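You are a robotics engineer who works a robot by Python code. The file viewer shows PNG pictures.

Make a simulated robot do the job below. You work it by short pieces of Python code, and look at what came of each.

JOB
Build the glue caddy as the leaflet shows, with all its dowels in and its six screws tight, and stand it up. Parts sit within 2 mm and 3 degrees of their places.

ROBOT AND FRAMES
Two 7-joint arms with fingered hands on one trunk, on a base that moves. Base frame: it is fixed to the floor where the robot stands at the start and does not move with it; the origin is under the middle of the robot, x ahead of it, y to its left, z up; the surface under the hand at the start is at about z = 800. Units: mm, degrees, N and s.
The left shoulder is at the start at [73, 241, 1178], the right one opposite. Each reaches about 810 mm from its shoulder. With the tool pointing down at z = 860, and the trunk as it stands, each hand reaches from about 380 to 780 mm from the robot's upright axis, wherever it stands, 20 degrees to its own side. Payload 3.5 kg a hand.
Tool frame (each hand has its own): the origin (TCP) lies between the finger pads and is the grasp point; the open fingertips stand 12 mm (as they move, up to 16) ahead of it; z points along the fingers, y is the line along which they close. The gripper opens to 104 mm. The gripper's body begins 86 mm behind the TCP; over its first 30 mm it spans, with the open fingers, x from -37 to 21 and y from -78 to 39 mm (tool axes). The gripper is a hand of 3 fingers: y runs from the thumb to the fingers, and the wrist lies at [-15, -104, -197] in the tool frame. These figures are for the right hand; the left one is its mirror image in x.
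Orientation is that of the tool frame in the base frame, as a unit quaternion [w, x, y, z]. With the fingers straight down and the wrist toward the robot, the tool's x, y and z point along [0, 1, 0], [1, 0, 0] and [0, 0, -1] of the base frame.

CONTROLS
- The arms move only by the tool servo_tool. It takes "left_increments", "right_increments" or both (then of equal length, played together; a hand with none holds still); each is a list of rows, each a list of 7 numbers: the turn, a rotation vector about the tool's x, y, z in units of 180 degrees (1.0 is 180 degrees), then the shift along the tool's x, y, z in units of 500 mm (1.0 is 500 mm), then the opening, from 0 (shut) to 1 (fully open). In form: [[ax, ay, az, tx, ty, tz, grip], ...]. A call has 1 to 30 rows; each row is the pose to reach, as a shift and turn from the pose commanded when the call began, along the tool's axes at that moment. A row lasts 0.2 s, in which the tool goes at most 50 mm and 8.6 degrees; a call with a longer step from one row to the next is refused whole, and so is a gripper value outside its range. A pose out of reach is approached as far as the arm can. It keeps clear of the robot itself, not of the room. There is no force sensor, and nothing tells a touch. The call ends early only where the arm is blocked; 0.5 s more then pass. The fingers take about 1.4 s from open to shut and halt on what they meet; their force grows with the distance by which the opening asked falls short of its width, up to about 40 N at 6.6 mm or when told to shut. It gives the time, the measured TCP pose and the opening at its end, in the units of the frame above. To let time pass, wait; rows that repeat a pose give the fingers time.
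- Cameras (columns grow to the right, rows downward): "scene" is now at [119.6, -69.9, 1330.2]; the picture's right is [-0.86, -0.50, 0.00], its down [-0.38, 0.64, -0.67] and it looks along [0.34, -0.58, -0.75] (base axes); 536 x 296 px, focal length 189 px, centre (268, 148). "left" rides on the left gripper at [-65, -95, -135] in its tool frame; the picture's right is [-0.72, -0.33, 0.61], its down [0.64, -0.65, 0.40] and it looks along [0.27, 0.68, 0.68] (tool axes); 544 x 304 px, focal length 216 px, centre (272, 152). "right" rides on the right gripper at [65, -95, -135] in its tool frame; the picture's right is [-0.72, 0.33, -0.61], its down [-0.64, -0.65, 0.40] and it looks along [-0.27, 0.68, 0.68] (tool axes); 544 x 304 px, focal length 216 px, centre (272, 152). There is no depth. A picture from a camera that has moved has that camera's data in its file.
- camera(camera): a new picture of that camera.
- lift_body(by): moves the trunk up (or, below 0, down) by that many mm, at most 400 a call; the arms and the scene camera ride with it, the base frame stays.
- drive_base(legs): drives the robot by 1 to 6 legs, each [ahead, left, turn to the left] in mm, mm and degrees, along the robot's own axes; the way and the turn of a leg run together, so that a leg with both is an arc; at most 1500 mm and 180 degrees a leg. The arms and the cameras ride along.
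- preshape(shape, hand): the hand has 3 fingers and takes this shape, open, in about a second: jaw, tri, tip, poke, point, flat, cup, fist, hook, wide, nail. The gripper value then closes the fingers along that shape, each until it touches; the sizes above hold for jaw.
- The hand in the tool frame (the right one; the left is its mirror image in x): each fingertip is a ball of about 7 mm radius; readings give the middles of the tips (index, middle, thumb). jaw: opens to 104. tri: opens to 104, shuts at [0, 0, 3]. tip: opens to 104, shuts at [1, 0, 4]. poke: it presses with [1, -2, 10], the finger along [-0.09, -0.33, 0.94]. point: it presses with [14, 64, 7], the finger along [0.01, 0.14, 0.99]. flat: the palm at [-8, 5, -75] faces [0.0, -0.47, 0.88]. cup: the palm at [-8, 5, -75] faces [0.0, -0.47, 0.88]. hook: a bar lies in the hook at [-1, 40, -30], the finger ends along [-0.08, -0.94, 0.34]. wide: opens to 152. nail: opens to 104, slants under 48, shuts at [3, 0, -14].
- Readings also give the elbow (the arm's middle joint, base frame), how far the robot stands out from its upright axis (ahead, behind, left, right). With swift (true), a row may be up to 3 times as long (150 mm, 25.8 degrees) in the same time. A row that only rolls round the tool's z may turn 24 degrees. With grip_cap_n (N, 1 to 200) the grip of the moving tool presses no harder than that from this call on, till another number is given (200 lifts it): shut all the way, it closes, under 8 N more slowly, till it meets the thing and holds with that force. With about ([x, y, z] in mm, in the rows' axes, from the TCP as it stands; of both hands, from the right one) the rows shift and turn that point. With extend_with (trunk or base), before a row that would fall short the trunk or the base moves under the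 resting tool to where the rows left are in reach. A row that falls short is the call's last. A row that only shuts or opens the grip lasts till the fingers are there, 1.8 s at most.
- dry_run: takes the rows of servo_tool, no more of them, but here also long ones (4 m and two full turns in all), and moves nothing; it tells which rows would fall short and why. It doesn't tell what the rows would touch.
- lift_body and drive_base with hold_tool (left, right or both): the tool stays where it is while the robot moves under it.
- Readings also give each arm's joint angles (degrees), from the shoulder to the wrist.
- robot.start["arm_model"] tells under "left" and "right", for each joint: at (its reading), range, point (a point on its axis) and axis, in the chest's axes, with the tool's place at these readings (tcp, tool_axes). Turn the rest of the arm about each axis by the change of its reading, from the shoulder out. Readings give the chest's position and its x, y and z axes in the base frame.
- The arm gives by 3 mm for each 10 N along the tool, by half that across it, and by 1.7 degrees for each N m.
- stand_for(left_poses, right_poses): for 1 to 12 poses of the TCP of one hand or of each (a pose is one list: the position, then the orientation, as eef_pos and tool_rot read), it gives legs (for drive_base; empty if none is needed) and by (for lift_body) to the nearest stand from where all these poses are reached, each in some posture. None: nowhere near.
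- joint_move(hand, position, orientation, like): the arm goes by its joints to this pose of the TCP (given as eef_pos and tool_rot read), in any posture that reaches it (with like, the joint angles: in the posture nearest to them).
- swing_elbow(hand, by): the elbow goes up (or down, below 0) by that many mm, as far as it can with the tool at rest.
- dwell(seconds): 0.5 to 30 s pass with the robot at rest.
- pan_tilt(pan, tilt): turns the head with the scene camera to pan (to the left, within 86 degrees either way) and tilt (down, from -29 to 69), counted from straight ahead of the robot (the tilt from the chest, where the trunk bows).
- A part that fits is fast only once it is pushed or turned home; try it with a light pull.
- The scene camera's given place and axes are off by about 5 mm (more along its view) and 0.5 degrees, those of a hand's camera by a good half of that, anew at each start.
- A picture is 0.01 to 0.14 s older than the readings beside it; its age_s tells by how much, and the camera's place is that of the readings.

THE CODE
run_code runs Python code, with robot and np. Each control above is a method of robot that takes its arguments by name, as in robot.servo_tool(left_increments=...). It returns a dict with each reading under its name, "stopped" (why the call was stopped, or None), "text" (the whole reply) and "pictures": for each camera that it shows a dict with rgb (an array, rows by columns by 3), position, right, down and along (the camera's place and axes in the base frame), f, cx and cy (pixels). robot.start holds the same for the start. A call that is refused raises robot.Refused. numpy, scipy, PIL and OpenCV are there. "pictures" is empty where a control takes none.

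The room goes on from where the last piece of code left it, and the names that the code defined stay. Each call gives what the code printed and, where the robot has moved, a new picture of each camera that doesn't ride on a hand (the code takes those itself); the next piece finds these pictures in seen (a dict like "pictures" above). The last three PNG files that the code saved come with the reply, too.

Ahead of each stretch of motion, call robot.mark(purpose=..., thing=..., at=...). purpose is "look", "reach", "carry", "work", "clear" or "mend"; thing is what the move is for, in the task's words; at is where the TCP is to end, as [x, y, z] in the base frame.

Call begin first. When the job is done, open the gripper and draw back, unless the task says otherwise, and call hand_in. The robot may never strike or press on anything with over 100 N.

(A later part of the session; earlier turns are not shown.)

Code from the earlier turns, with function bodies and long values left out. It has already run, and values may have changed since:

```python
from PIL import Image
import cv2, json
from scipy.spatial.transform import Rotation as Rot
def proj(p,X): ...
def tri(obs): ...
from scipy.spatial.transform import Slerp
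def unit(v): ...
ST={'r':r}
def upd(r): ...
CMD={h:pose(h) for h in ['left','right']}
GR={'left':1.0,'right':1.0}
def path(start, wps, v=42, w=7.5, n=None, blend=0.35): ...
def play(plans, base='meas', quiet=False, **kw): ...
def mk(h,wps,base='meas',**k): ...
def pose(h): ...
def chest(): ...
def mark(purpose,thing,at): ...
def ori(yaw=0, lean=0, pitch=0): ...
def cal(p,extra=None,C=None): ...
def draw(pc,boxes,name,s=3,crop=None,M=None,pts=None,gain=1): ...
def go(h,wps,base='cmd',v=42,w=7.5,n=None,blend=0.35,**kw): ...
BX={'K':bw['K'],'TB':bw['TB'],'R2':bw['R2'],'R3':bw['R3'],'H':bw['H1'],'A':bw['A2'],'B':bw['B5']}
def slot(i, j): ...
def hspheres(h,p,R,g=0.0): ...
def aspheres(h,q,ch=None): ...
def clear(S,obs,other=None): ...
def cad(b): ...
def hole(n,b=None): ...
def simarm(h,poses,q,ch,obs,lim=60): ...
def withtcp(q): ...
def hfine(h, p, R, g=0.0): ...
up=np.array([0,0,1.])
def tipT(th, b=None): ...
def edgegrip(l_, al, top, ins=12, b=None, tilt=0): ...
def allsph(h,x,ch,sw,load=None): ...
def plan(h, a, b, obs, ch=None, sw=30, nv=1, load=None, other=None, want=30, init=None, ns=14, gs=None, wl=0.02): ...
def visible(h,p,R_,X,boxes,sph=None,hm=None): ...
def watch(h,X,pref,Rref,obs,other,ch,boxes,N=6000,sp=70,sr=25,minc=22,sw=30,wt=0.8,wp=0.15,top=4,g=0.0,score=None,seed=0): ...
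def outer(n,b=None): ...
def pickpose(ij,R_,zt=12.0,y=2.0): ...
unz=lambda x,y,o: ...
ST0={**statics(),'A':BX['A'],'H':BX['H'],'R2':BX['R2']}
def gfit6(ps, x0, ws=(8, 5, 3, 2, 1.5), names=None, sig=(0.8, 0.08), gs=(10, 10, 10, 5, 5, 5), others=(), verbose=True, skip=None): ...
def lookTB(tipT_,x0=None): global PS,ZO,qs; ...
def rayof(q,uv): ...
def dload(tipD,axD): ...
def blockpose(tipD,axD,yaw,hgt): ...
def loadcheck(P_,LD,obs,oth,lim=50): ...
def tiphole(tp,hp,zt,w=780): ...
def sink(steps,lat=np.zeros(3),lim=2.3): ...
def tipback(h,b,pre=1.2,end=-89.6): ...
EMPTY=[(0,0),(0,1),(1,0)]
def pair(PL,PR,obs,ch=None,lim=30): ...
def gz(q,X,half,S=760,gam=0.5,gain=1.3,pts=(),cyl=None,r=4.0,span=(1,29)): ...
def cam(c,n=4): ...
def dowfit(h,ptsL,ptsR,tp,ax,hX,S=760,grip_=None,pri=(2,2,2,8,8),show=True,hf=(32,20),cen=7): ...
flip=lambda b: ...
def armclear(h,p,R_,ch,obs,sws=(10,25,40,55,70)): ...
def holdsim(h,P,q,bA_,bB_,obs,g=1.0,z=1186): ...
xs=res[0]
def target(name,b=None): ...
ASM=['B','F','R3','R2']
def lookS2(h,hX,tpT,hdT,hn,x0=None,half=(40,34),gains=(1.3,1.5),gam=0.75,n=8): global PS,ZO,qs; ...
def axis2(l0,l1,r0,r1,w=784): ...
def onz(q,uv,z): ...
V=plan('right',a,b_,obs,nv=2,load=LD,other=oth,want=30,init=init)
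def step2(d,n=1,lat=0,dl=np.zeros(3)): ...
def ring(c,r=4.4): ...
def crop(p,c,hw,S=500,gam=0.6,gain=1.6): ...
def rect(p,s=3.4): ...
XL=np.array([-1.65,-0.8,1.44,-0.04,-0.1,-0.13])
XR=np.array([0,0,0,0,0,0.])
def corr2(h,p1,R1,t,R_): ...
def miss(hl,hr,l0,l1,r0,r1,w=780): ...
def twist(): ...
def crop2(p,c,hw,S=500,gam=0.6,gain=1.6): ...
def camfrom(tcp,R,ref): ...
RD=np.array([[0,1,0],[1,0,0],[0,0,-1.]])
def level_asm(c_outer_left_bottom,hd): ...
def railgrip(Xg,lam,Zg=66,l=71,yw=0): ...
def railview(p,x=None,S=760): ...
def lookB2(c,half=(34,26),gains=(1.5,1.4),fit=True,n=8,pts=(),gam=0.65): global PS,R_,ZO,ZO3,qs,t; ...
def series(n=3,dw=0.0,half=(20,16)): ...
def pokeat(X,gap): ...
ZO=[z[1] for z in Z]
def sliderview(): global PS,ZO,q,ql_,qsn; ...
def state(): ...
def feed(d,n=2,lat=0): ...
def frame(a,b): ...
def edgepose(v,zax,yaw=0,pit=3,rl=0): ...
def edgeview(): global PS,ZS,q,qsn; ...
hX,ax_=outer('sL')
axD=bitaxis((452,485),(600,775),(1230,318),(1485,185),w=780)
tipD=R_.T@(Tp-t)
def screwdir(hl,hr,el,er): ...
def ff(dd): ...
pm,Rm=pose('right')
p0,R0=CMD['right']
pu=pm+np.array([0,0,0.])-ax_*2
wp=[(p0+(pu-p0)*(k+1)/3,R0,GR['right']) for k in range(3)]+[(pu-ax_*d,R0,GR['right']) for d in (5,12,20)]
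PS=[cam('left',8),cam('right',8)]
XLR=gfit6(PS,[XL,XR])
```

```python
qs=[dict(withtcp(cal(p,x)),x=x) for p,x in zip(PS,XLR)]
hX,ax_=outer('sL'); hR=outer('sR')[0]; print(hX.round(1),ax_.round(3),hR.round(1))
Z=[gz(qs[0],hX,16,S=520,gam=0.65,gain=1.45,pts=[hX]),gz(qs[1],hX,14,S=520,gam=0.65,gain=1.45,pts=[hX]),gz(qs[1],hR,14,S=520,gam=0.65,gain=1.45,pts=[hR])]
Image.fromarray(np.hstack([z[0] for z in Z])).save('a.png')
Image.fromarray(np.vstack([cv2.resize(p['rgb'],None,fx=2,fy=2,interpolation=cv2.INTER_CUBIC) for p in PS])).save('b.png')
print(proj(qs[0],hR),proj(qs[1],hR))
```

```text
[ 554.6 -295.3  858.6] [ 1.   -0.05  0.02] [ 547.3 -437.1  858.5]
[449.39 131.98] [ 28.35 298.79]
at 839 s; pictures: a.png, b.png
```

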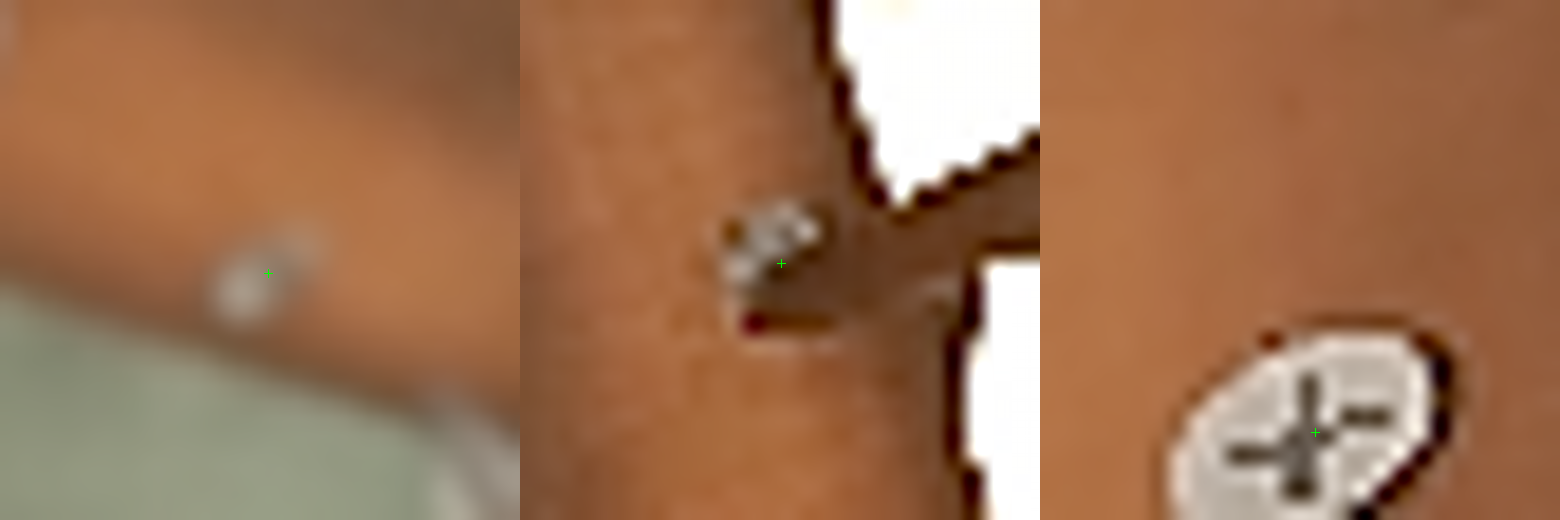

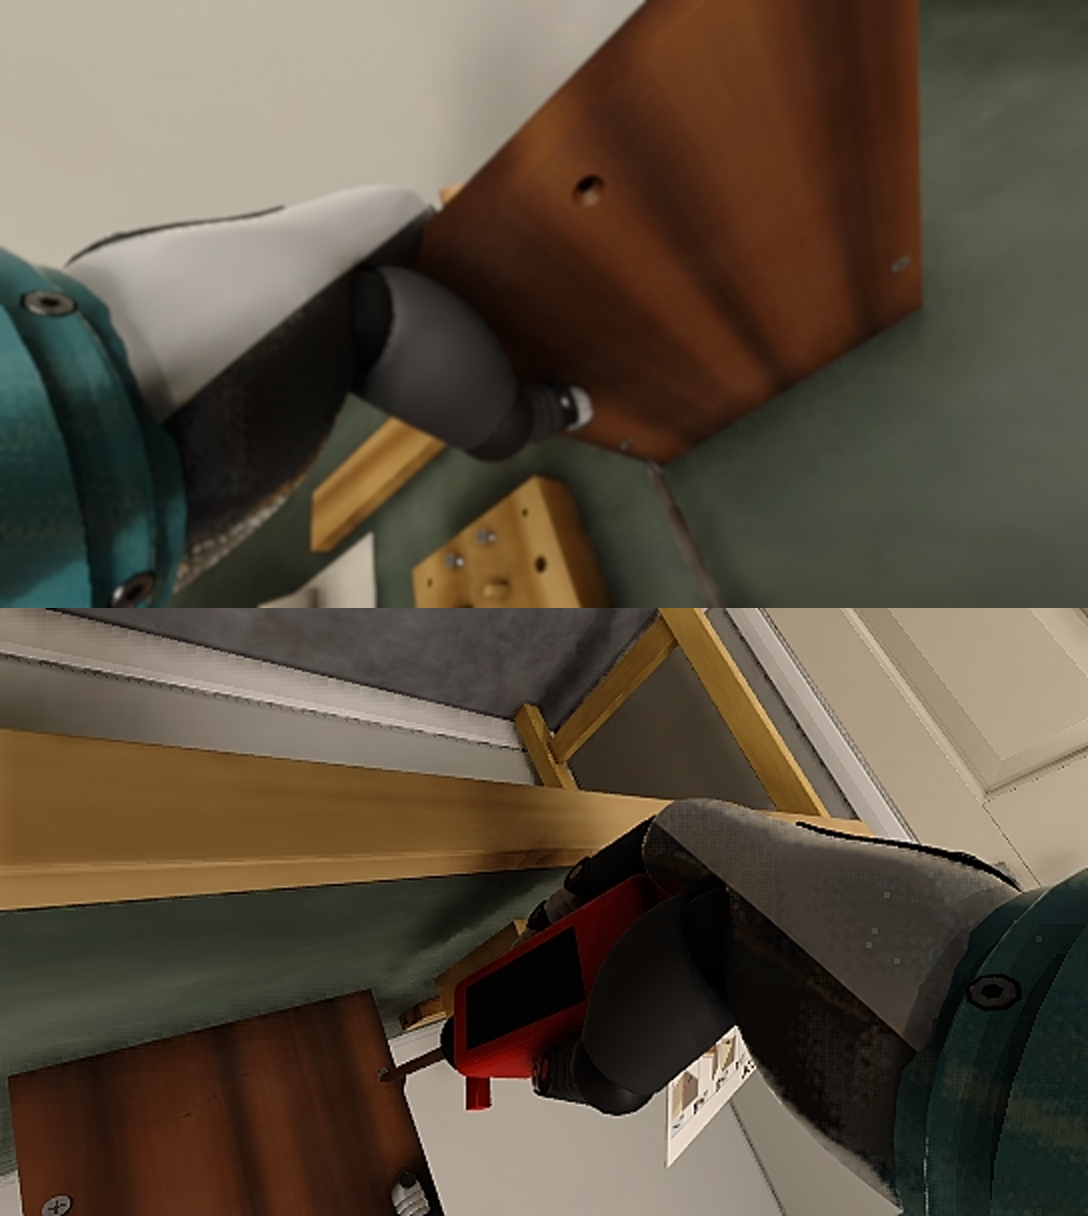

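```python
try: print(RD)
except Exception as e: print(e)
print(CMD['right'],GR['right'])
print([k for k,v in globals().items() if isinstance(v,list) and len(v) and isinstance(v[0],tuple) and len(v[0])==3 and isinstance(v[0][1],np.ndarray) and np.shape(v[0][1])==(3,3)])
```

```text
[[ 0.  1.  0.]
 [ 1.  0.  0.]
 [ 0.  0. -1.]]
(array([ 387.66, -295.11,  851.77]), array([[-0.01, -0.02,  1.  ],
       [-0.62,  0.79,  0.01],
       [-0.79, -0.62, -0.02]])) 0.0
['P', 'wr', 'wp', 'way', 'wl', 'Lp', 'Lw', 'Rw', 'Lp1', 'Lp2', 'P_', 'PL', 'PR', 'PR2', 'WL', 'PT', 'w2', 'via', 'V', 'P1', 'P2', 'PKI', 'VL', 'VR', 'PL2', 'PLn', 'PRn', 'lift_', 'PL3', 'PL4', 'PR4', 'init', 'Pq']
at 839 s; pictures: none, as the robot has not moved
```

```python
q=qs[1]; t,R_=q['tcp']; axW=R_@unit(axD)
for a,b in (((234,191),(234,219)),((287,161),(292.5,183.5)),((239.5,236),(239,246))):
    n=np.cross(rayof(q,a),rayof(q,b)); d=R_.T@unit(np.cross(n,axW)); print(d.round(2),np.degrees(np.arctan2(d[1],d[0])).round())
Image.fromarray(cv2.resize(np.clip(255*1.3*(PS[1]['rgbf'][130:270,180:340]/255)**0.6,0,255).astype(np.uint8),None,fx=6,fy=6,interpolation=cv2.INTER_CUBIC)).save('a.png')
ch=chest(); q0=np.array(ST['r']['right_joint angles']); print(q0)
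for yaw in (-40,-25,-10,0,15,30,45):
    for hg in (14,-62):
        p,R=blockpose(tipD,axD,yaw,hg); S,d=allsph('right',(p,R,0.4),ch,30); print(yaw,hg,round(d),end=' | ')
    print()
```

```text
[-0.47 -0.88 -0.06] -118.0
[-0.58 -0.81 -0.05] -125.0
[-0.4  -0.91 -0.06] -114.0
[ 39.9  10.1 -87.1 105.5 -29.  -64.5 -50.6]
-40 14 560 | -40 -62 559 | 
-25 14 547 | -25 -62 546 | 
-10 14 542 | -10 -62 541 | 
0 14 545 | 0 -62 544 | 
15 14 556 | 15 -62 555 | 
30 14 575 | 30 -62 574 | 
45 14 599 | 45 -62 599 |
at 839 s; pictures: a.png
```

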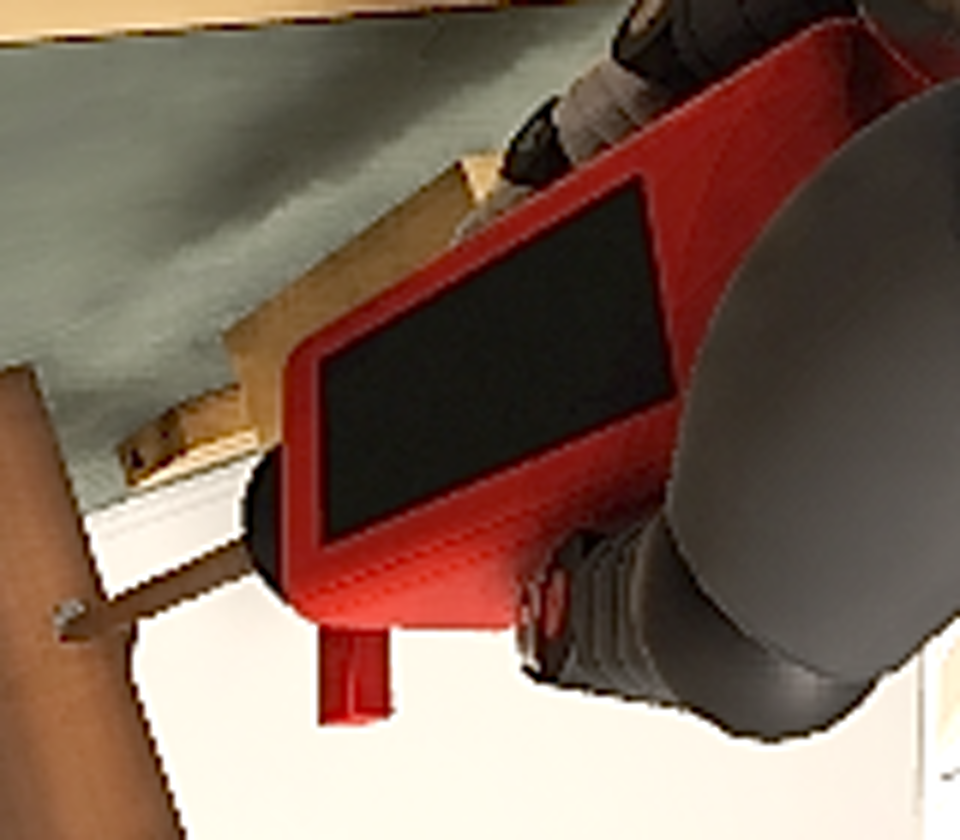

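```python
obs={k:v for k,v in ST0.items() if k!='red'}; obs.update({k:BX[k] for k in ASM})
LD=dload(tipD,unit(axD)); ch=chest()
ql=np.array(ST['r']['left_joint angles']); oth=np.vstack([hspheres('left',*pose('left'),0.2),aspheres('left',ql,ch)])
a=(*CMD['right'],0.0); pb,Rb=blockpose(tipD,unit(axD),-25,16); b=(pb,Rb,0.0)
print(pb.round(1),[ (v[0].round(0)) for v in V])
sl=Slerp([0,1],Rot.from_matrix([a[1],Rb]))
init=[(np.array([345,-400,880.]),sl(0.05).as_matrix(),0),(np.array([380,-640,1010.]),sl(0.4).as_matrix(),0),(np.array([580,-720,1110.]),sl(0.85).as_matrix(),0),(pb+up*35,Rb,0)]
Vr=plan('right',a,b,obs,load=LD,other=oth,want=35,init=init,ns=22)
Pr=path(a,Vr); simarm('right',Pr,q0,ch,obs); loadcheck(Pr,LD,obs,oth); print([x[0].round(0).tolist() for x in Pr])
```

```text
[ 677.5 -665.  1039. ] [array([ 580., -735., 1102.]), array([ 364., -720.,  884.]), array([ 345., -308.,  855.])]
via [([346.0, -415.0, 889.0], 6), ([426.0, -619.0, 953.0], 12), ([575.0, -725.0, 1115.0], 1), ([680.0, -666.0, 1076.0], 0)] viol 0.1
 n 27 err 0.0 jm 6 [ 79.   9. -17.  52.   1. -85.  29.] sw 19 elbow [ 313. -662. 1112.] {}
load {'table': (38, 0), 'TB': (13, 26), 'yellow': (34, 17), 'B': (16, 0), 'R2': (37, 0), 'other': (48, 0)}
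[[381.0, -315.0, 858.0], [368.0, -352.0, 869.0], [356.0, -388.0, 880.0], [352.0, -420.0, 890.0], [358.0, -446.0, 898.0], [368.0, -469.0, 906.0], [377.0, -493.0, 913.0], [386.0, -517.0, 921.0], [396.0, -541.0, 928.0], [405.0, -564.0, 936.0], [416.0, -585.0, 946.0], [427.0, -604.0, 956.0], [440.0, -621.0, 969.0], [453.0, -636.0, 982.0], [467.0, -648.0, 998.0], [482.0, -659.0, 1014.0], [497.0, -669.0, 1030.0], [512.0, -680.0, 1046.0], [527.0, -691.0, 1063.0], [542.0, -702.0, 1079.0], [557.0, -712.0, 1095.0], [575.0, -717.0, 1106.0], [601.0, -710.0, 1105.0], [632.0, -693.0, 1094.0], [663.0, -675.0, 1082.0], [679.0, -665.0, 1057.0], [677.0, -665.0, 1039.0]]
at 839 s; pictures: none, as the robot has not moved
```

```python
mark('carry','screwdriver',pb)
pl,Rl=pose('left'); print(pl,CMD['left'][0]-pl)
Pl=mk('left',[(pl+np.array([0,0,-2.0]),CMD['left'][1])],'cmd',n=6)
play({'right':Pr,'left':Pl},'cmd'); t,R_=lookTB(tipD)
```

```text
[ 560.52 -308.74  928.3 ] [ -4.94   1.91 -18.86]
right p [ 679.73 -664.43 1037.8 ] z [ 0.06 -0.01 -1.  ] y [ 0.91 -0.42  0.06] open 24.4 cmd-meas [-2.27 -0.53  1.19] 0.1 q [79.0, 8.0, -15.8, 52.3, 0.1, -85.2, 28.8]
left p [ 561.24 -307.59  929.1 ] z [-0.01 -0.   -1.  ] y [ 1.   -0.01 -0.01] open 9.2 cmd-meas [-0.73 -1.15 -2.8 ] 0.33 q [73.4, 18.8, -64.3, 86.3, 33.9, -83.8, 56.3]
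t 845.5 stopped None
scene [ 0.    0.45 -0.41 -0.04 -0.01 -0.01] [(39, 0.08), 0, 0]
right [ 0.31  1.29 -0.49 -0.07 -0.01 -0.04] [(50, 0.05), 0, 0]
no slip: tip-hole [-0.4  1.  14.1]
at 845 s; pictures: scene, a.png
```

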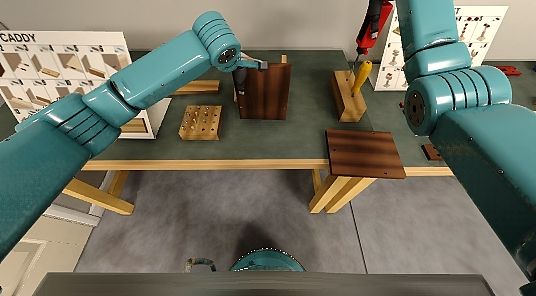

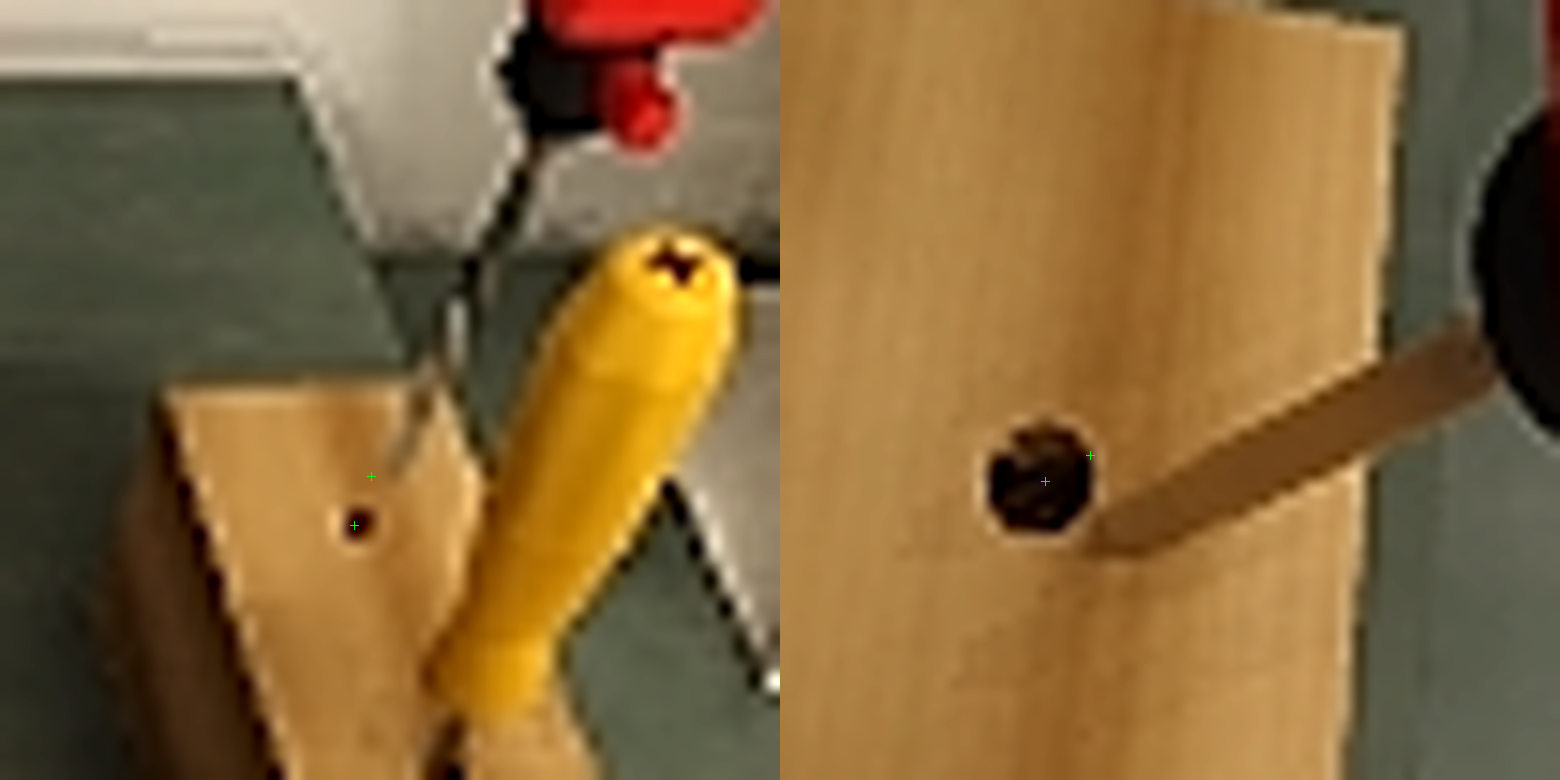

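```python
X,Hh=tiphole((1083,546),(1040,479),151)
Xt,e=tri([(qs[0],*unz(384,488,ZO[0])),(qs[1],*unz(1083-780,546,ZO[1]))]); print('tri',(R_.T@(Xt-t)).round(1),(Xt-Hh).round(1),e)
n1=np.cross(rayof(qs[0],unz(535,150,ZO[0])),rayof(qs[0],unz(392,470,ZO[0]))); n2=np.cross(rayof(qs[1],unz(1480-780,354,ZO[1])),rayof(qs[1],unz(1140-780,520,ZO[1])))
d=unit(np.cross(n1,n2)); d*=-np.sign(d[2]); print('axis world',d.round(3),'tool',(R_.T@d).round(3),'angle between planes',np.degrees(np.arccos(abs(unit(n1)@unit(n2)))))
print(ST['r']['right_fingertips'])
```

```text
tip tool [ -9.6 -17.7 151. ] tip-hole [-9.   0.4 15.7] hole [ 674.8 -667.6  869.6]
tri [ -9.2 -18.2 149. ] [-9.5  1.  17.6] [array([-0.1,  0. ]), array([0.1, 0. ])]
axis world [-0.02  0.03 -1.  ] tool [ 0.   -0.09  1.  ] angle between planes 33.56529563503852
[[5.0, 15.3, 3.6], [-7.9, 25.1, 5.2], [-27.0, -22.0, -3.5]]
at 845 s; pictures: none, as the robot has not moved
```

```python
tipD=np.array([-9.5,-17.9,150.3]); axD=unit(np.array([0.01,-0.10,1.0]))
HOLE_D=Hh.copy()
p1,R1=blockpose(tipD,axD,-25,5)
go('right',[corr2('right',p1,R1,t,R_)],n=3); t,R_=lookTB(tipD,x0=[q['x'] for q in qs])
```

```text
right p [ 684.33 -658.95 1026.9 ] z [ 0.08 -0.04 -0.99] y [ 0.9  -0.42  0.1 ] open 24.2 cmd-meas [-1.81 -1.04  0.79] 0.31 q [77.5, 7.3, -17.2, 52.6, -1.8, -82.9, 30.3]
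t 846.4 stopped None
scene [ 0.01  0.36 -0.39 -0.04  0.   -0.01] [(38, 0.07), 0, 0]
right [ 0.34  1.53 -1.03 -0.09 -0.   -0.03] [(48, 0.07), 0, 0]
no slip: tip-hole [0.1 0.6 4.6]
at 846 s; pictures: scene, a.png
```

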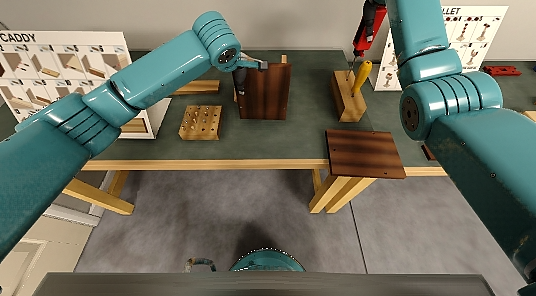

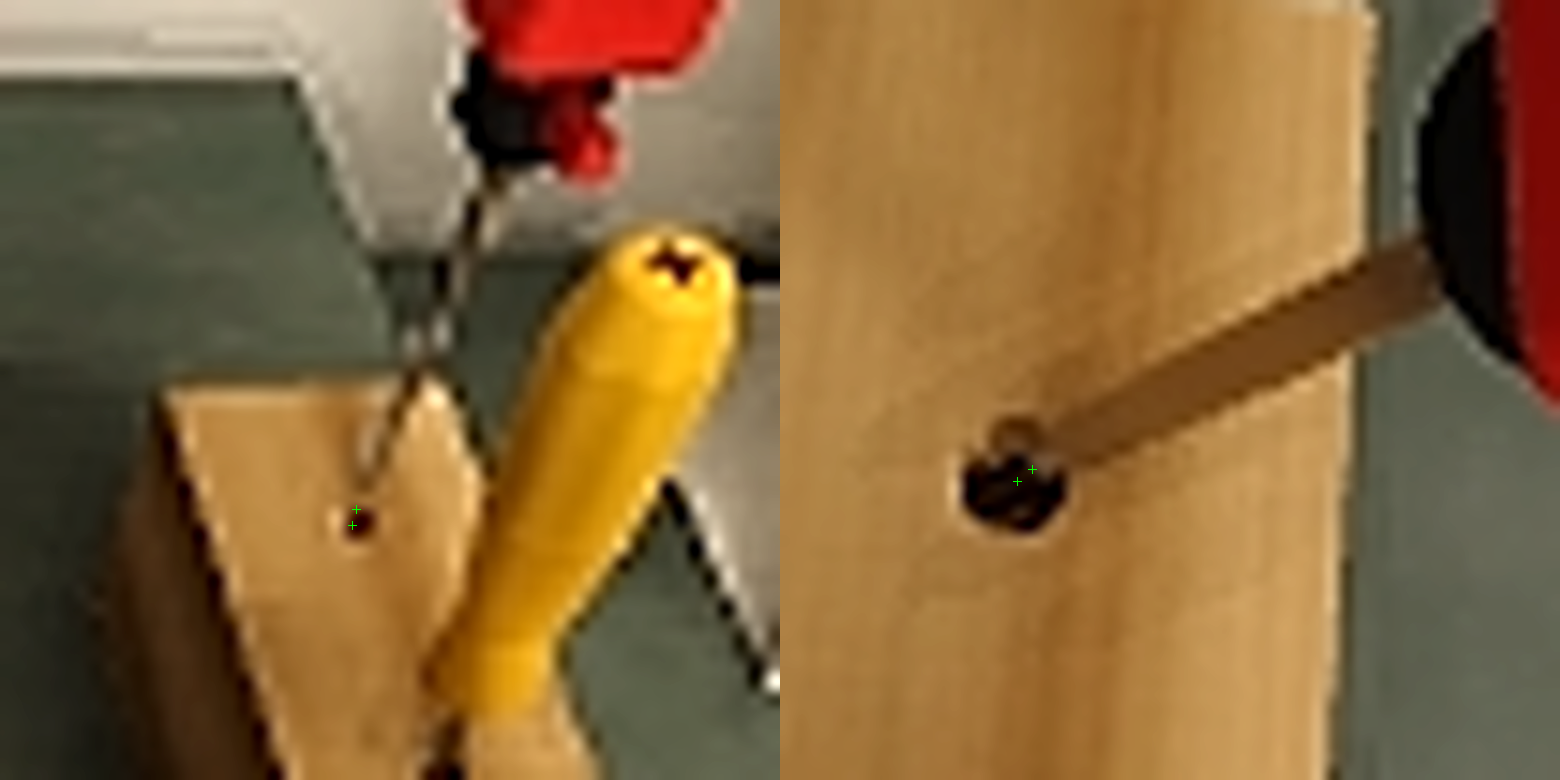

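```python
ok=sink([(-14,2),(-26,2),(-20,2),(-4,1)],lat=np.array([-0.2,-0.6,0]),lim=1.2); print(ok)
```

```text
[ 684.6 -659.7 1012.1] [-2.3 -0.9  1.6] -32
[ 683.6 -660.2  985.5] [-1.3 -0.4  2.2] -29
[ 682.9 -660.2  967.2] [-0.6 -0.4  0.5] -29
[ 684.6 -658.6  961.9] [-2.3 -2.   1.8] -30
True
at 850 s; pictures: scene
```

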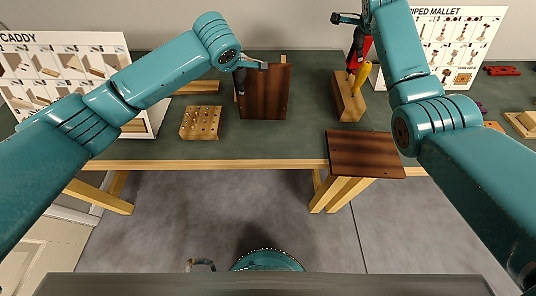

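```python
t,R_=lookTB(tipD,x0=[q['x'] for q in qs])
```

```text
scene [-0.13  0.56 -0.6  -0.03  0.   -0.03] [(39, 0.09), 0, 0]
right [-1.62  1.82 -1.39 -0.09 -0.1  -0.02] [(50, 0.11), 0, 0]
no slip: tip-hole [  0.1   0.5 -59. ]
at 850 s; pictures: a.png
```

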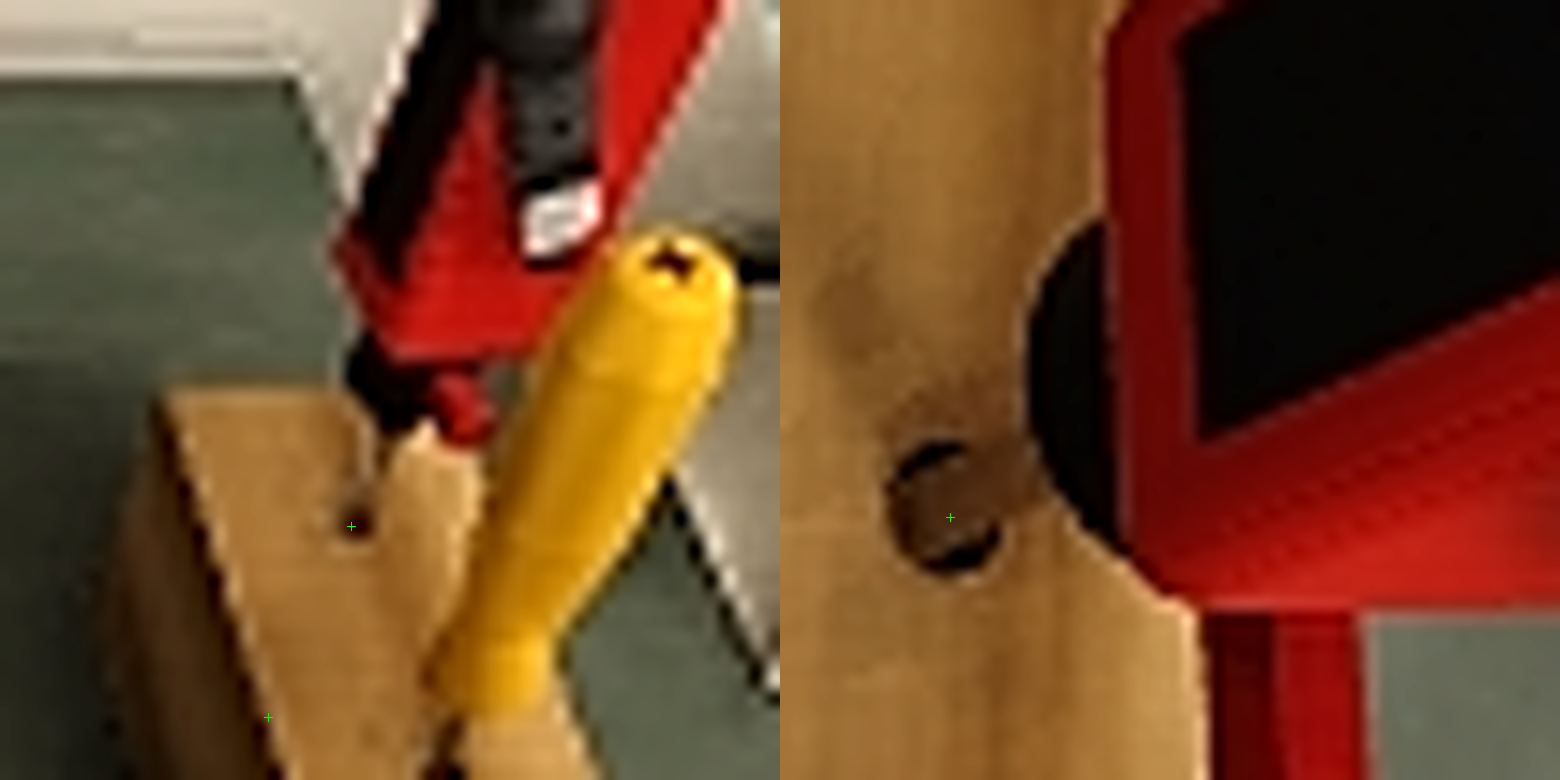

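```python
sink([(-3,1)],lat=np.array([0.3,0.3,0]),lim=1.2)
mark('clear','screwdriver',pose('right')[0]+up*110)
play({'right':[(*CMD['right'],0.75)],'left':[(CMD['left'][0]+up*2,CMD['left'][1],0.48)]},'cmd')
PS=[cam('left',8),cam('scene',8)]; xx=gfit6(PS,[XL,xs]); print(np.round(xx,2))
O_,A_=cad(BX['B']); print('panel centre',BX['B'][0].round(1),'heading',np.degrees(np.arctan2(A_[1,2],A_[0,2])).round(2),'X axis',A_[:,2].round(3),'l axis',A_[:,0].round(3),'corner',(O_+A_@[80,0,-18]).round(1))
Image.fromarray(np.vstack([cv2.resize(draw(cal(p,x),{k:BX[k] for k in ASM},None,2,gain=1.2),(1088,608)) for p,x in zip(PS,xx)])).save('a.png')
```

```text
[ 684.4 -658.7  960.1] [-1.8 -1.6  0.6] -32
right p [ 683.78 -659.17  957.9 ] z [ 0.09 -0.05 -0.99] y [ 0.9  -0.42  0.1 ] open 34.3 cmd-meas [-1.16 -1.12  2.79] 0.26 q [70.3, 7.5, -17.5, 52.9, -3.1, -76.3, 32.7]
left p [ 559.71 -306.7   929.1 ] z [-0.  0. -1.] y [ 1.   -0.01 -0.  ] open 16.3 cmd-meas [ 0.81 -2.05 -0.8 ] 0.23 q [73.4, 18.9, -64.4, 86.7, 33.8, -84.1, 56.4]
t 851.1 stopped None
assembly moved [-2.48  0.01  1.57 -0.6   0.67  1.08]
[[-1.29 -1.02  1.24 -0.05 -0.08 -0.12]
 [-0.55 -0.61 -1.44 -0.01  0.01  0.19]]
panel centre [ 556.4 -366.6  907.3] heading -1.88 X axis [ 1.   -0.03  0.01] l axis [ 0.03  1.   -0.01] corner [ 551.2 -287.5  801.4]
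at 852 s; pictures: scene, a.png
```

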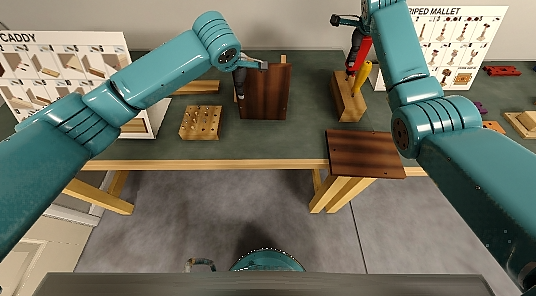

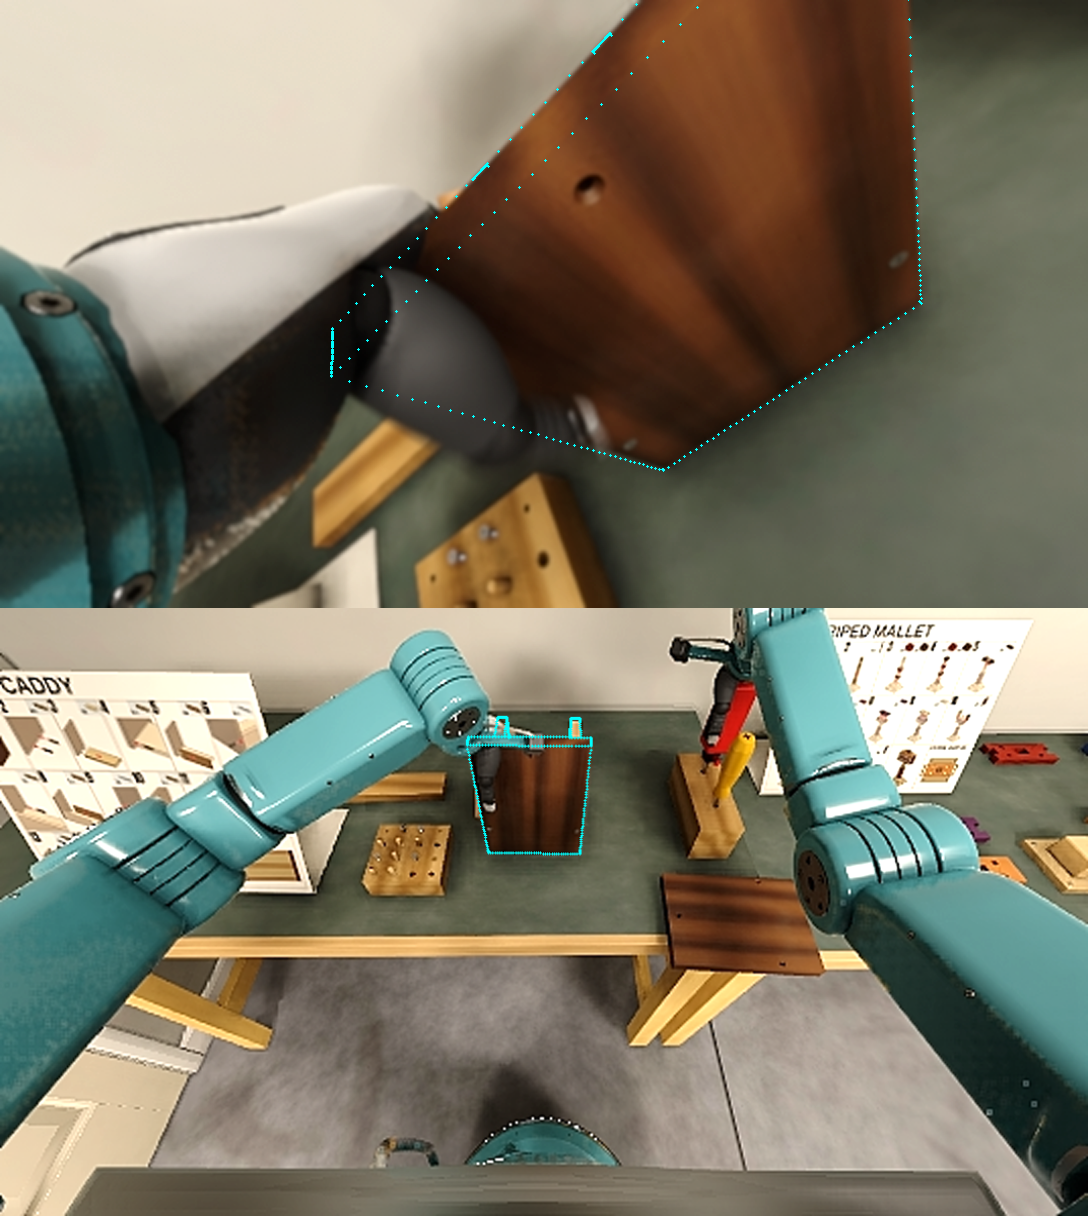

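```python
PS=[cam('left',8),cam('scene',8)]; xx=gfit6(PS,[XL,xs]); print(np.round(xx,2))
O_,A_=cad(BX['B']); hd=np.degrees(np.arctan2(A_[1,2],A_[0,2])); print('panel centre',BX['B'][0].round(1),'heading',hd.round(2),'X axis',A_[:,2].round(3),'l axis',A_[:,0].round(3),'corner',(O_+A_@[80,0,-18]).round(1))
c0=BX['B'][0].copy(); BX.update(level_asm((O_+A_@[80,0,-18])[:2],hd)); dd=c0-BX['B'][0]; dd[2]=0
BX.update({k:(BX[k][0]+dd,BX[k][1],BX[k][2]) for k in ASM}); print(BX['B'][0])
gp,gR=edgegrip(30,-55,'fingers',ins=16)
pl,Rl=CMD['left']
WL=[(pl+up*100,Rl,0.48),(gp-gR[:,2]*32+up*12,gR,0.45),(gp,gR,0.45)]
PL=mk('left',WL,'cmd'); pr,Rr=CMD['right']; PR=mk('right',[(pr+up*112,Rr,0.75)],'cmd',n=6)
obs=dict(ST0); obs.update({k:BX[k] for k in ASM}); pair(PL,PR,obs)
ql=simarm('left',PL,np.array(ST['r']['left_joint angles']),chest(),obs)
sv=CMD['left']; CMD['left']=(gp,gR); TBk=tipback('left',BX['B']); CMD['left']=sv
simarm('left',TBk,ql,chest(),ST0); print(tipT(-90,BX['B'])(BX['B'][0])[0])
```

```text
assembly moved [ 0.06 -0.02  0.01 -0.07 -0.05  0.01]
[[-1.25 -0.98  1.26 -0.05 -0.08 -0.12]
 [-0.54 -0.66 -1.47 -0.01  0.01  0.19]]
panel centre [ 556.4 -366.6  907.3] heading -1.87 X axis [ 1.   -0.03  0.01] l axis [ 0.03  1.   -0.01] corner [ 551.3 -287.6  801.4]
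[ 556.43 -366.63  905.2 ]
apart [184, 184, 186, 200, 215, 232, 249, 257, 259, 258, 257, 258] ikerr 0.0 jm 49 28 {('L', 'B'): (8, 0), ('R', 'yellow'): (27, 0), ('R', 'red'): (0, 0)}
 n 12 err 0.0 jm 22 [ 52.  26. -36.  92.  61. -53.  52.] sw 42 elbow [235. -24. 999.] {'B': (8, 0)}
 n 19 err 0.0 jm 25 [ 15.  21. -47.  60.   5.  78.  20.] sw 48 elbow [ 80. -56. 897.] {'table': (14, 18)}
[ 442.49 -362.91  809.2 ]
at 852 s; pictures: none, as the robot has not moved
```

```python
mark('reach','first side panel',gp)
play({'left':PL,'right':PR},'cmd')
PS=[cam('left',8),cam('right',4),cam('scene',8)]; xx=gfit6([PS[0],PS[2]],[XL,xs]); print(np.round(xx,2))
q_=withtcp(cal(PS[0],xx[0])); t,R_=q_['tcp']; O_,A_=cad(BX['B']); print('tcp in caddy',(A_.T@(t-O_)).round(1), ST['r']['left_fingertips'])
Image.fromarray(np.vstack([draw(q_,{k:BX[k] for k in ASM},None,2,gain=1.2),cv2.resize(PS[1]['rgb'],None,fx=2,fy=2)])).save('a.png')
```

```text
left p [ 557.34 -334.95  991.9 ] z [-0.02 -0.81 -0.58] y [ 1.   -0.03  0.  ] open 47.9 cmd-meas [ 0.07 -1.69  2.3 ] 0.42 q [52.7, 26.8, -36.3, 92.2, 61.1, -52.2, 52.6]
right p [ 683.7  -660.07 1071.6 ] z [ 0.09 -0.04 -0.99] y [ 0.9  -0.42  0.1 ] open 75.3 cmd-meas [-1.08 -0.23  1.09] 0.3 q [83.1, 6.6, -16.2, 50.2, -1.9, -85.9, 28.3]
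t 854.7 stopped None
assembly moved [ 1.42 -1.64 -1.68 -0.29  0.09 -0.05]
[[-1.55 -1.48  1.14 -0.04 -0.09 -0.14]
 [-0.1   0.04 -1.   -0.09  0.05  0.19]]
tcp in caddy [ 33.2 193.9  -9. ] [[-5.7, 31.3, 3.5], [11.0, 29.9, 3.8], [-0.4, -31.8, 2.6]]
at 855 s; pictures: scene, a.png
```

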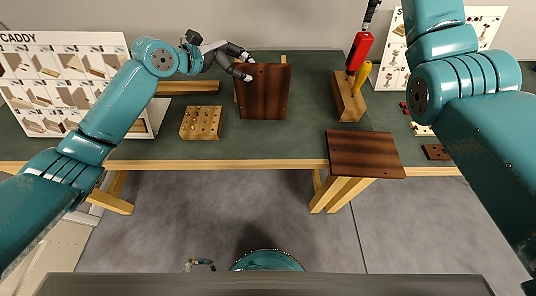

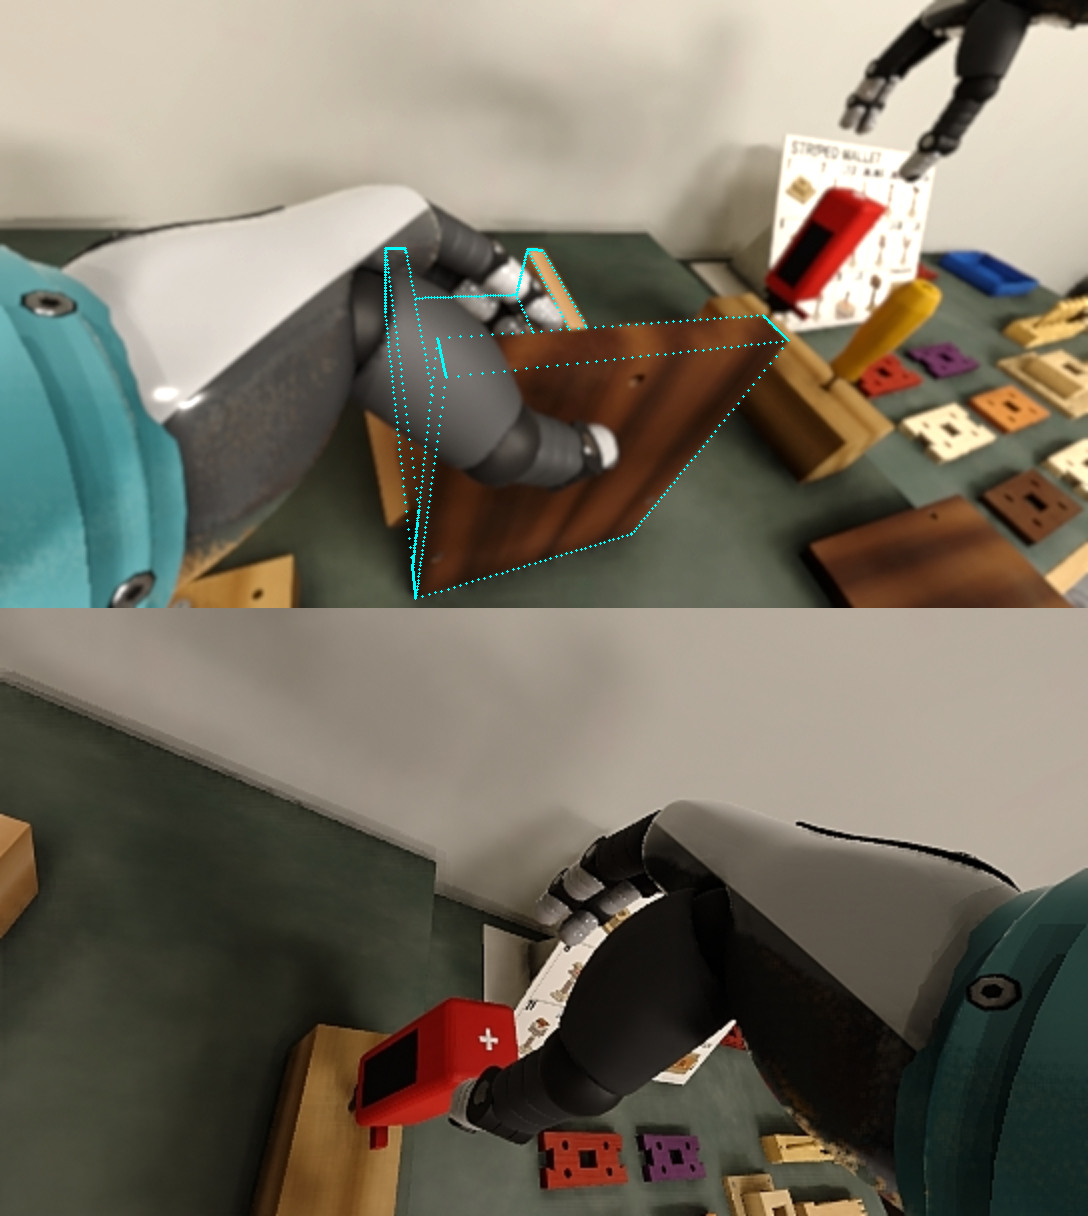

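```python
O_,A_=cad(BX['B']); hd=np.degrees(np.arctan2(A_[1,2],A_[0,2])); c0=BX['B'][0].copy(); BX.update(level_asm((O_+A_@[80,0,-18])[:2],hd)); dd=c0-BX['B'][0]; dd[2]=0
BX.update({k:(BX[k][0]+dd,BX[k][1],BX[k][2]) for k in ASM}); BU=BX['B']
f_=tipT(-90,BU); FL={k:(*f_(BX[k][0],BX[k][1]),BX[k][2]) for k in ASM}; print(FL['B'][0]); 
print(EMPTY)
hh=hole('h',FL['B']); print(hh)
DOW=[(0,2),(0,3),(1,2),(2,1),(2,2),(2,3)]; SCR=[(1,1),(1,3),(3,1),(3,2)]
def pins(skip=None):
    o=[]
    for ij in DOW+SCR:
        if ij==skip: continue
        for z in (4,9,14) : o.append([*(slot(*ij)+up*z),4.0 if ij in DOW else 2.2])
        if ij in SCR: o.append([*(slot(*ij)+up*11),4.4])
    return np.array(o)
for yaw in (-45,-35,-25,-15,0,15):
    R1=ori(yaw); p1=pickpose((2,1),R1,12.5); S=hfine('left',p1,R1,0.16); print(yaw,round(clear(S,{},pins((2,1)))['other'],1),round(allsph('left',(p1,R1,0.16),chest(),30)[1]),round(allsph('left',(hh+up*27,R1,0.0),chest(),30)[1]))
```

```text
[ 443.91 -364.46  809.2 ]
[(0, 0), (0, 1), (1, 0), (2, 0)]
[ 383.94 -362.46  818.2 ]
-45 3.0 474 356
-35 1.2 460 349
-25 0.7 448 347
-15 0.4 439 348
0 -1.9 433 357
15 -0.0 435 373
at 855 s; pictures: none, as the robot has not moved
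```

```python
obsF=dict(ST0); obsF.update(FL)
RI=ori(-40); pI=hh+up*(27+3)-RI@[0,2,0]
othI=allsph('left',(pI,RI,0.0),chest(),30)[0]
def sc(c):
    d=c['position']-hh; az=np.degrees(np.arctan2(d[1],d[0]))%360; el=np.degrees(np.arctan2(d[2],np.hypot(d[0],d[1])))
    return 1.5*max(0,abs(az-262)-12)+2*max(0,el-42)
WR=watch('right',[hh,hh+up*20,hole('sh',FL['B'])],np.array([470,-480,900.]),ori(20,10,20),obsF,othI,chest(),FL,score=sc,g=0.0)
```

```text
Traceback (most recent call last):
  File "code563", line 7, in <module>
    WR=watch('right',[hh,hh+up*20,hole('sh',FL['B'])],np.array([470,-480,900.]),ori(20,10,20),obsF,othI,chest(),FL,score=sc,g=0.0)
  File "code211", line 26, in watch
    if not visible(h,p_,R_,X,boxes,other)[0].all(): continue
           ~~~~~~~^^^^^^^^^^^^^^^^^^^^^^^
  File "code211", line 7, in visible
    if boxes: ok&=~occl(c['position'],X,boxes)
                   ~~~~^^^^^^^^^^^^^^^^^^^^^^^
  File "code21", line 33, in occl
    for c,R,d in boxes:
        ^^^^^
ValueError: not enough values to unpack (expected 3, got 1)
at 855 s; pictures: none, as the robot has not moved
```

```python
WR=watch('right',[hh+up*1,hh+up*20,hole('sh',FL['B'])+up],np.array([470,-480,900.]),ori(20,10,20),obsF,othI,chest(),list(FL.values()),score=sc,g=0.0)
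```

```text
228 tcp [ 437. -482.  851.] z [ 0.83 -0.11 -0.55] y [0.56 0.17 0.81] cam [ 272. -419.  835.] dist 117 turn 46
232 tcp [ 434. -467.  890.] z [ 0.96 -0.04 -0.26] y [0.26 0.32 0.91] cam [ 276. -429.  819.] dist 119 turn 62
232 tcp [ 434. -476.  870.] z [ 0.89 -0.16 -0.42] y [0.45 0.24 0.86] cam [ 273. -414.  826.] dist 113 turn 55
233 tcp [ 438. -479.  858.] z [ 0.87 -0.01 -0.49] y [0.47 0.23 0.85] cam [ 267. -436.  830.] dist 130 turn 48
at 855 s; pictures: none, as the robot has not moved
```

```python
def sc(c):
    d=c['position']-hh; az=np.degrees(np.arctan2(d[1],d[0]))%360; el=np.degrees(np.arctan2(d[2],np.hypot(d[0],d[1])))
    return 3*max(0,abs(az-255)-10)+3*max(0,el-40)+3*max(0,20-el)
WR=watch('right',[hh+up*1,hh+up*20,hole('sh',FL['B'])+up],np.array([430,-470,860.]),ori(50,0,20),obsF,othI,chest(),list(FL.values()),score=sc,g=0.0,wt=0.5)
```

```text
262 tcp [ 434. -487.  844.] z [ 0.65 -0.08 -0.75] y [0.73 0.34 0.6 ] cam [ 263. -446.  871.] dist 147 turn 42
264 tcp [ 436. -486.  842.] z [ 0.63 -0.15 -0.76] y [0.77 0.25 0.59] cam [ 271. -425.  870.] dist 128 turn 48
266 tcp [ 431. -488.  844.] z [ 0.63 -0.1  -0.77] y [0.75 0.32 0.57] cam [ 262. -443.  876.] dist 147 turn 43
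268 tcp [ 431. -483.  852.] z [ 0.68 -0.02 -0.73] y [0.69 0.34 0.64] cam [ 257. -450.  875.] dist 154 turn 42
at 855 s; pictures: none, as the robot has not moved
```

```python
RI=ori(-70); pI=hh+up*(27+3)-RI@[0,2,0]; othI=allsph('left',(pI,RI,0.0),chest(),30)[0]
pW,RW=WR[0]; pW=pW+np.array([0,-10,4]); ok,c=visible('right',pW,RW,np.array([hh+up,hh+up*20]),list(FL.values()),othI); print(ok,c['position'].round(0),proj(c,hh))
print(clear(allsph('right',(pW,RW,0.3),chest(),30)[0],obsF,othI))
a=(*CMD['right'],0.75); b=(pW,RW,0.3)
obsS=dict(obsF); obsS.update({k+'u':BX[k] for k in ASM}); f45=tipT(-45,BU); obsS.update({k+'m':(*f45(BX[k][0],BX[k][1]),BX[k][2]) for k in ASM})
VR=plan('right',a,b,obsS,nv=1,want=40,init=[(np.array([500,-600,1070.]),Slerp([0,1],Rot.from_matrix([a[1],RW]))(0.5).as_matrix(),0.5)])
PR=path(a,VR,n=20); TBk=tipback('left',BU); pair(TBk,PR,obsF); simarm('right',PR,np.array(ST['r']['right_joint angles']),chest(),obsS)
```

```text
[ True False] [ 263. -456.  875.] [86.18 39.53]
{'table': np.float64(22.42546605714067), 'wall': np.float64(510.39647491885046), 'leaflet': np.float64(456.21257620462495), 'leafbase': np.float64(459.4252394829297), 'strut': np.float64(540.6516024232457), 'Kp': np.float64(244.83989150551105), 'TB': np.float64(148.8854317599001), 'yellow': np.float64(181.9904852142618), 'red': np.float64(235.35777468909686), 'leaf2': np.float64(343.43060579236237), 'A': np.float64(59.74486541809068), 'H': np.float64(359.1848153276247), 'B': np.float64(46.95317405715515), 'F': np.float64(77.6289042581836), 'R3': np.float64(25.450515327929274), 'R2': np.float64(164.06174254825828), 'other': np.float64(57.22131276057992)}
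via [([493.0, -616.0, 1065.0], 0)] viol 0.1
apart [257, 248, 242, 238, 236, 236, 235, 232, 228, 220, 211, 200, 189, 179, 170, 162, 154, 145, 135, 131] ikerr 0.0 jm 37 23 {('L', 'table'): (7, 18), ('L', 'B'): (-15, 16), ('L', 'F'): (-15, 2), ('L', 'R2'): (-19, 2), ('R', 'table'): (26, 19), ('R', 'R3'): (28, 19)}
 n 20 err 0.0 jm 9 [  6.  23. -39. 121. -38. -46.  37.] sw 24 elbow [  34. -723.  898.] {'table': (29, 19), 'red': (52, 0), 'A': (59, 18), 'B': (55, 19), 'Bm': (45, 18)}
at 855 s; pictures: none, as the robot has not moved
```

```python
def sc(c):
    d=c['position']-hh; az=np.degrees(np.arctan2(d[1],d[0]))%360; el=np.degrees(np.arctan2(d[2],np.hypot(d[0],d[1])))
    return 3*max(0,228-az)+3*max(0,el-40)+3*max(0,24-el)
WR=watch('right',[hh+up*1,hh+up*28,hole('sh',FL['B'])+up,hh+[15,15,1]],pW,RW,obsF,othI,chest(),list(FL.values()),score=sc,g=0.0,wt=0.4,sp=35,sr=15,minc=25)
for p_,R_ in WR:
    c=visible('right',p_,R_,np.array([hh]),None)[1]; print(proj(c,hh).round(),proj(c,hh+up*28).round())
```

```text
at 855 s; pictures: none, as the robot has not moved
```

```python
WR=watch('right',[hh+up*1,hh+up*14,hole('sh',FL['B'])+up],pW,RW,obsF,othI,chest(),list(FL.values()),score=sc,g=0.0,wt=0.4,sp=35,sr=15,minc=25)
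for p_,R_ in WR:
    c=visible('right',p_,R_,np.array([hh]),None)[1]; print(proj(c,hh).round(),proj(c,hh+up*28).round())
```

```text
178 tcp [ 444. -497.  842.] z [ 0.56  0.07 -0.83] y [0.75 0.39 0.54] cam [ 274. -484.  892.] dist 171 turn 12
179 tcp [ 447. -495.  842.] z [ 0.55  0.09 -0.83] y [0.74 0.41 0.54] cam [ 277. -486.  892.] dist 171 turn 13
179 tcp [ 445. -496.  842.] z [ 0.52  0.04 -0.85] y [0.76 0.42 0.49] cam [ 276. -482.  899.] dist 172 turn 13
180 tcp [ 444. -493.  847.] z [ 0.58  0.04 -0.81] y [0.74 0.4  0.54] cam [ 273. -475.  892.] dist 166 turn 9
[84. 52.] [117.  20.]
[84. 54.] [116.  22.]
[91. 51.] [123.  20.]
[84. 56.] [119.  25.]
at 855 s; pictures: none, as the robot has not moved
```

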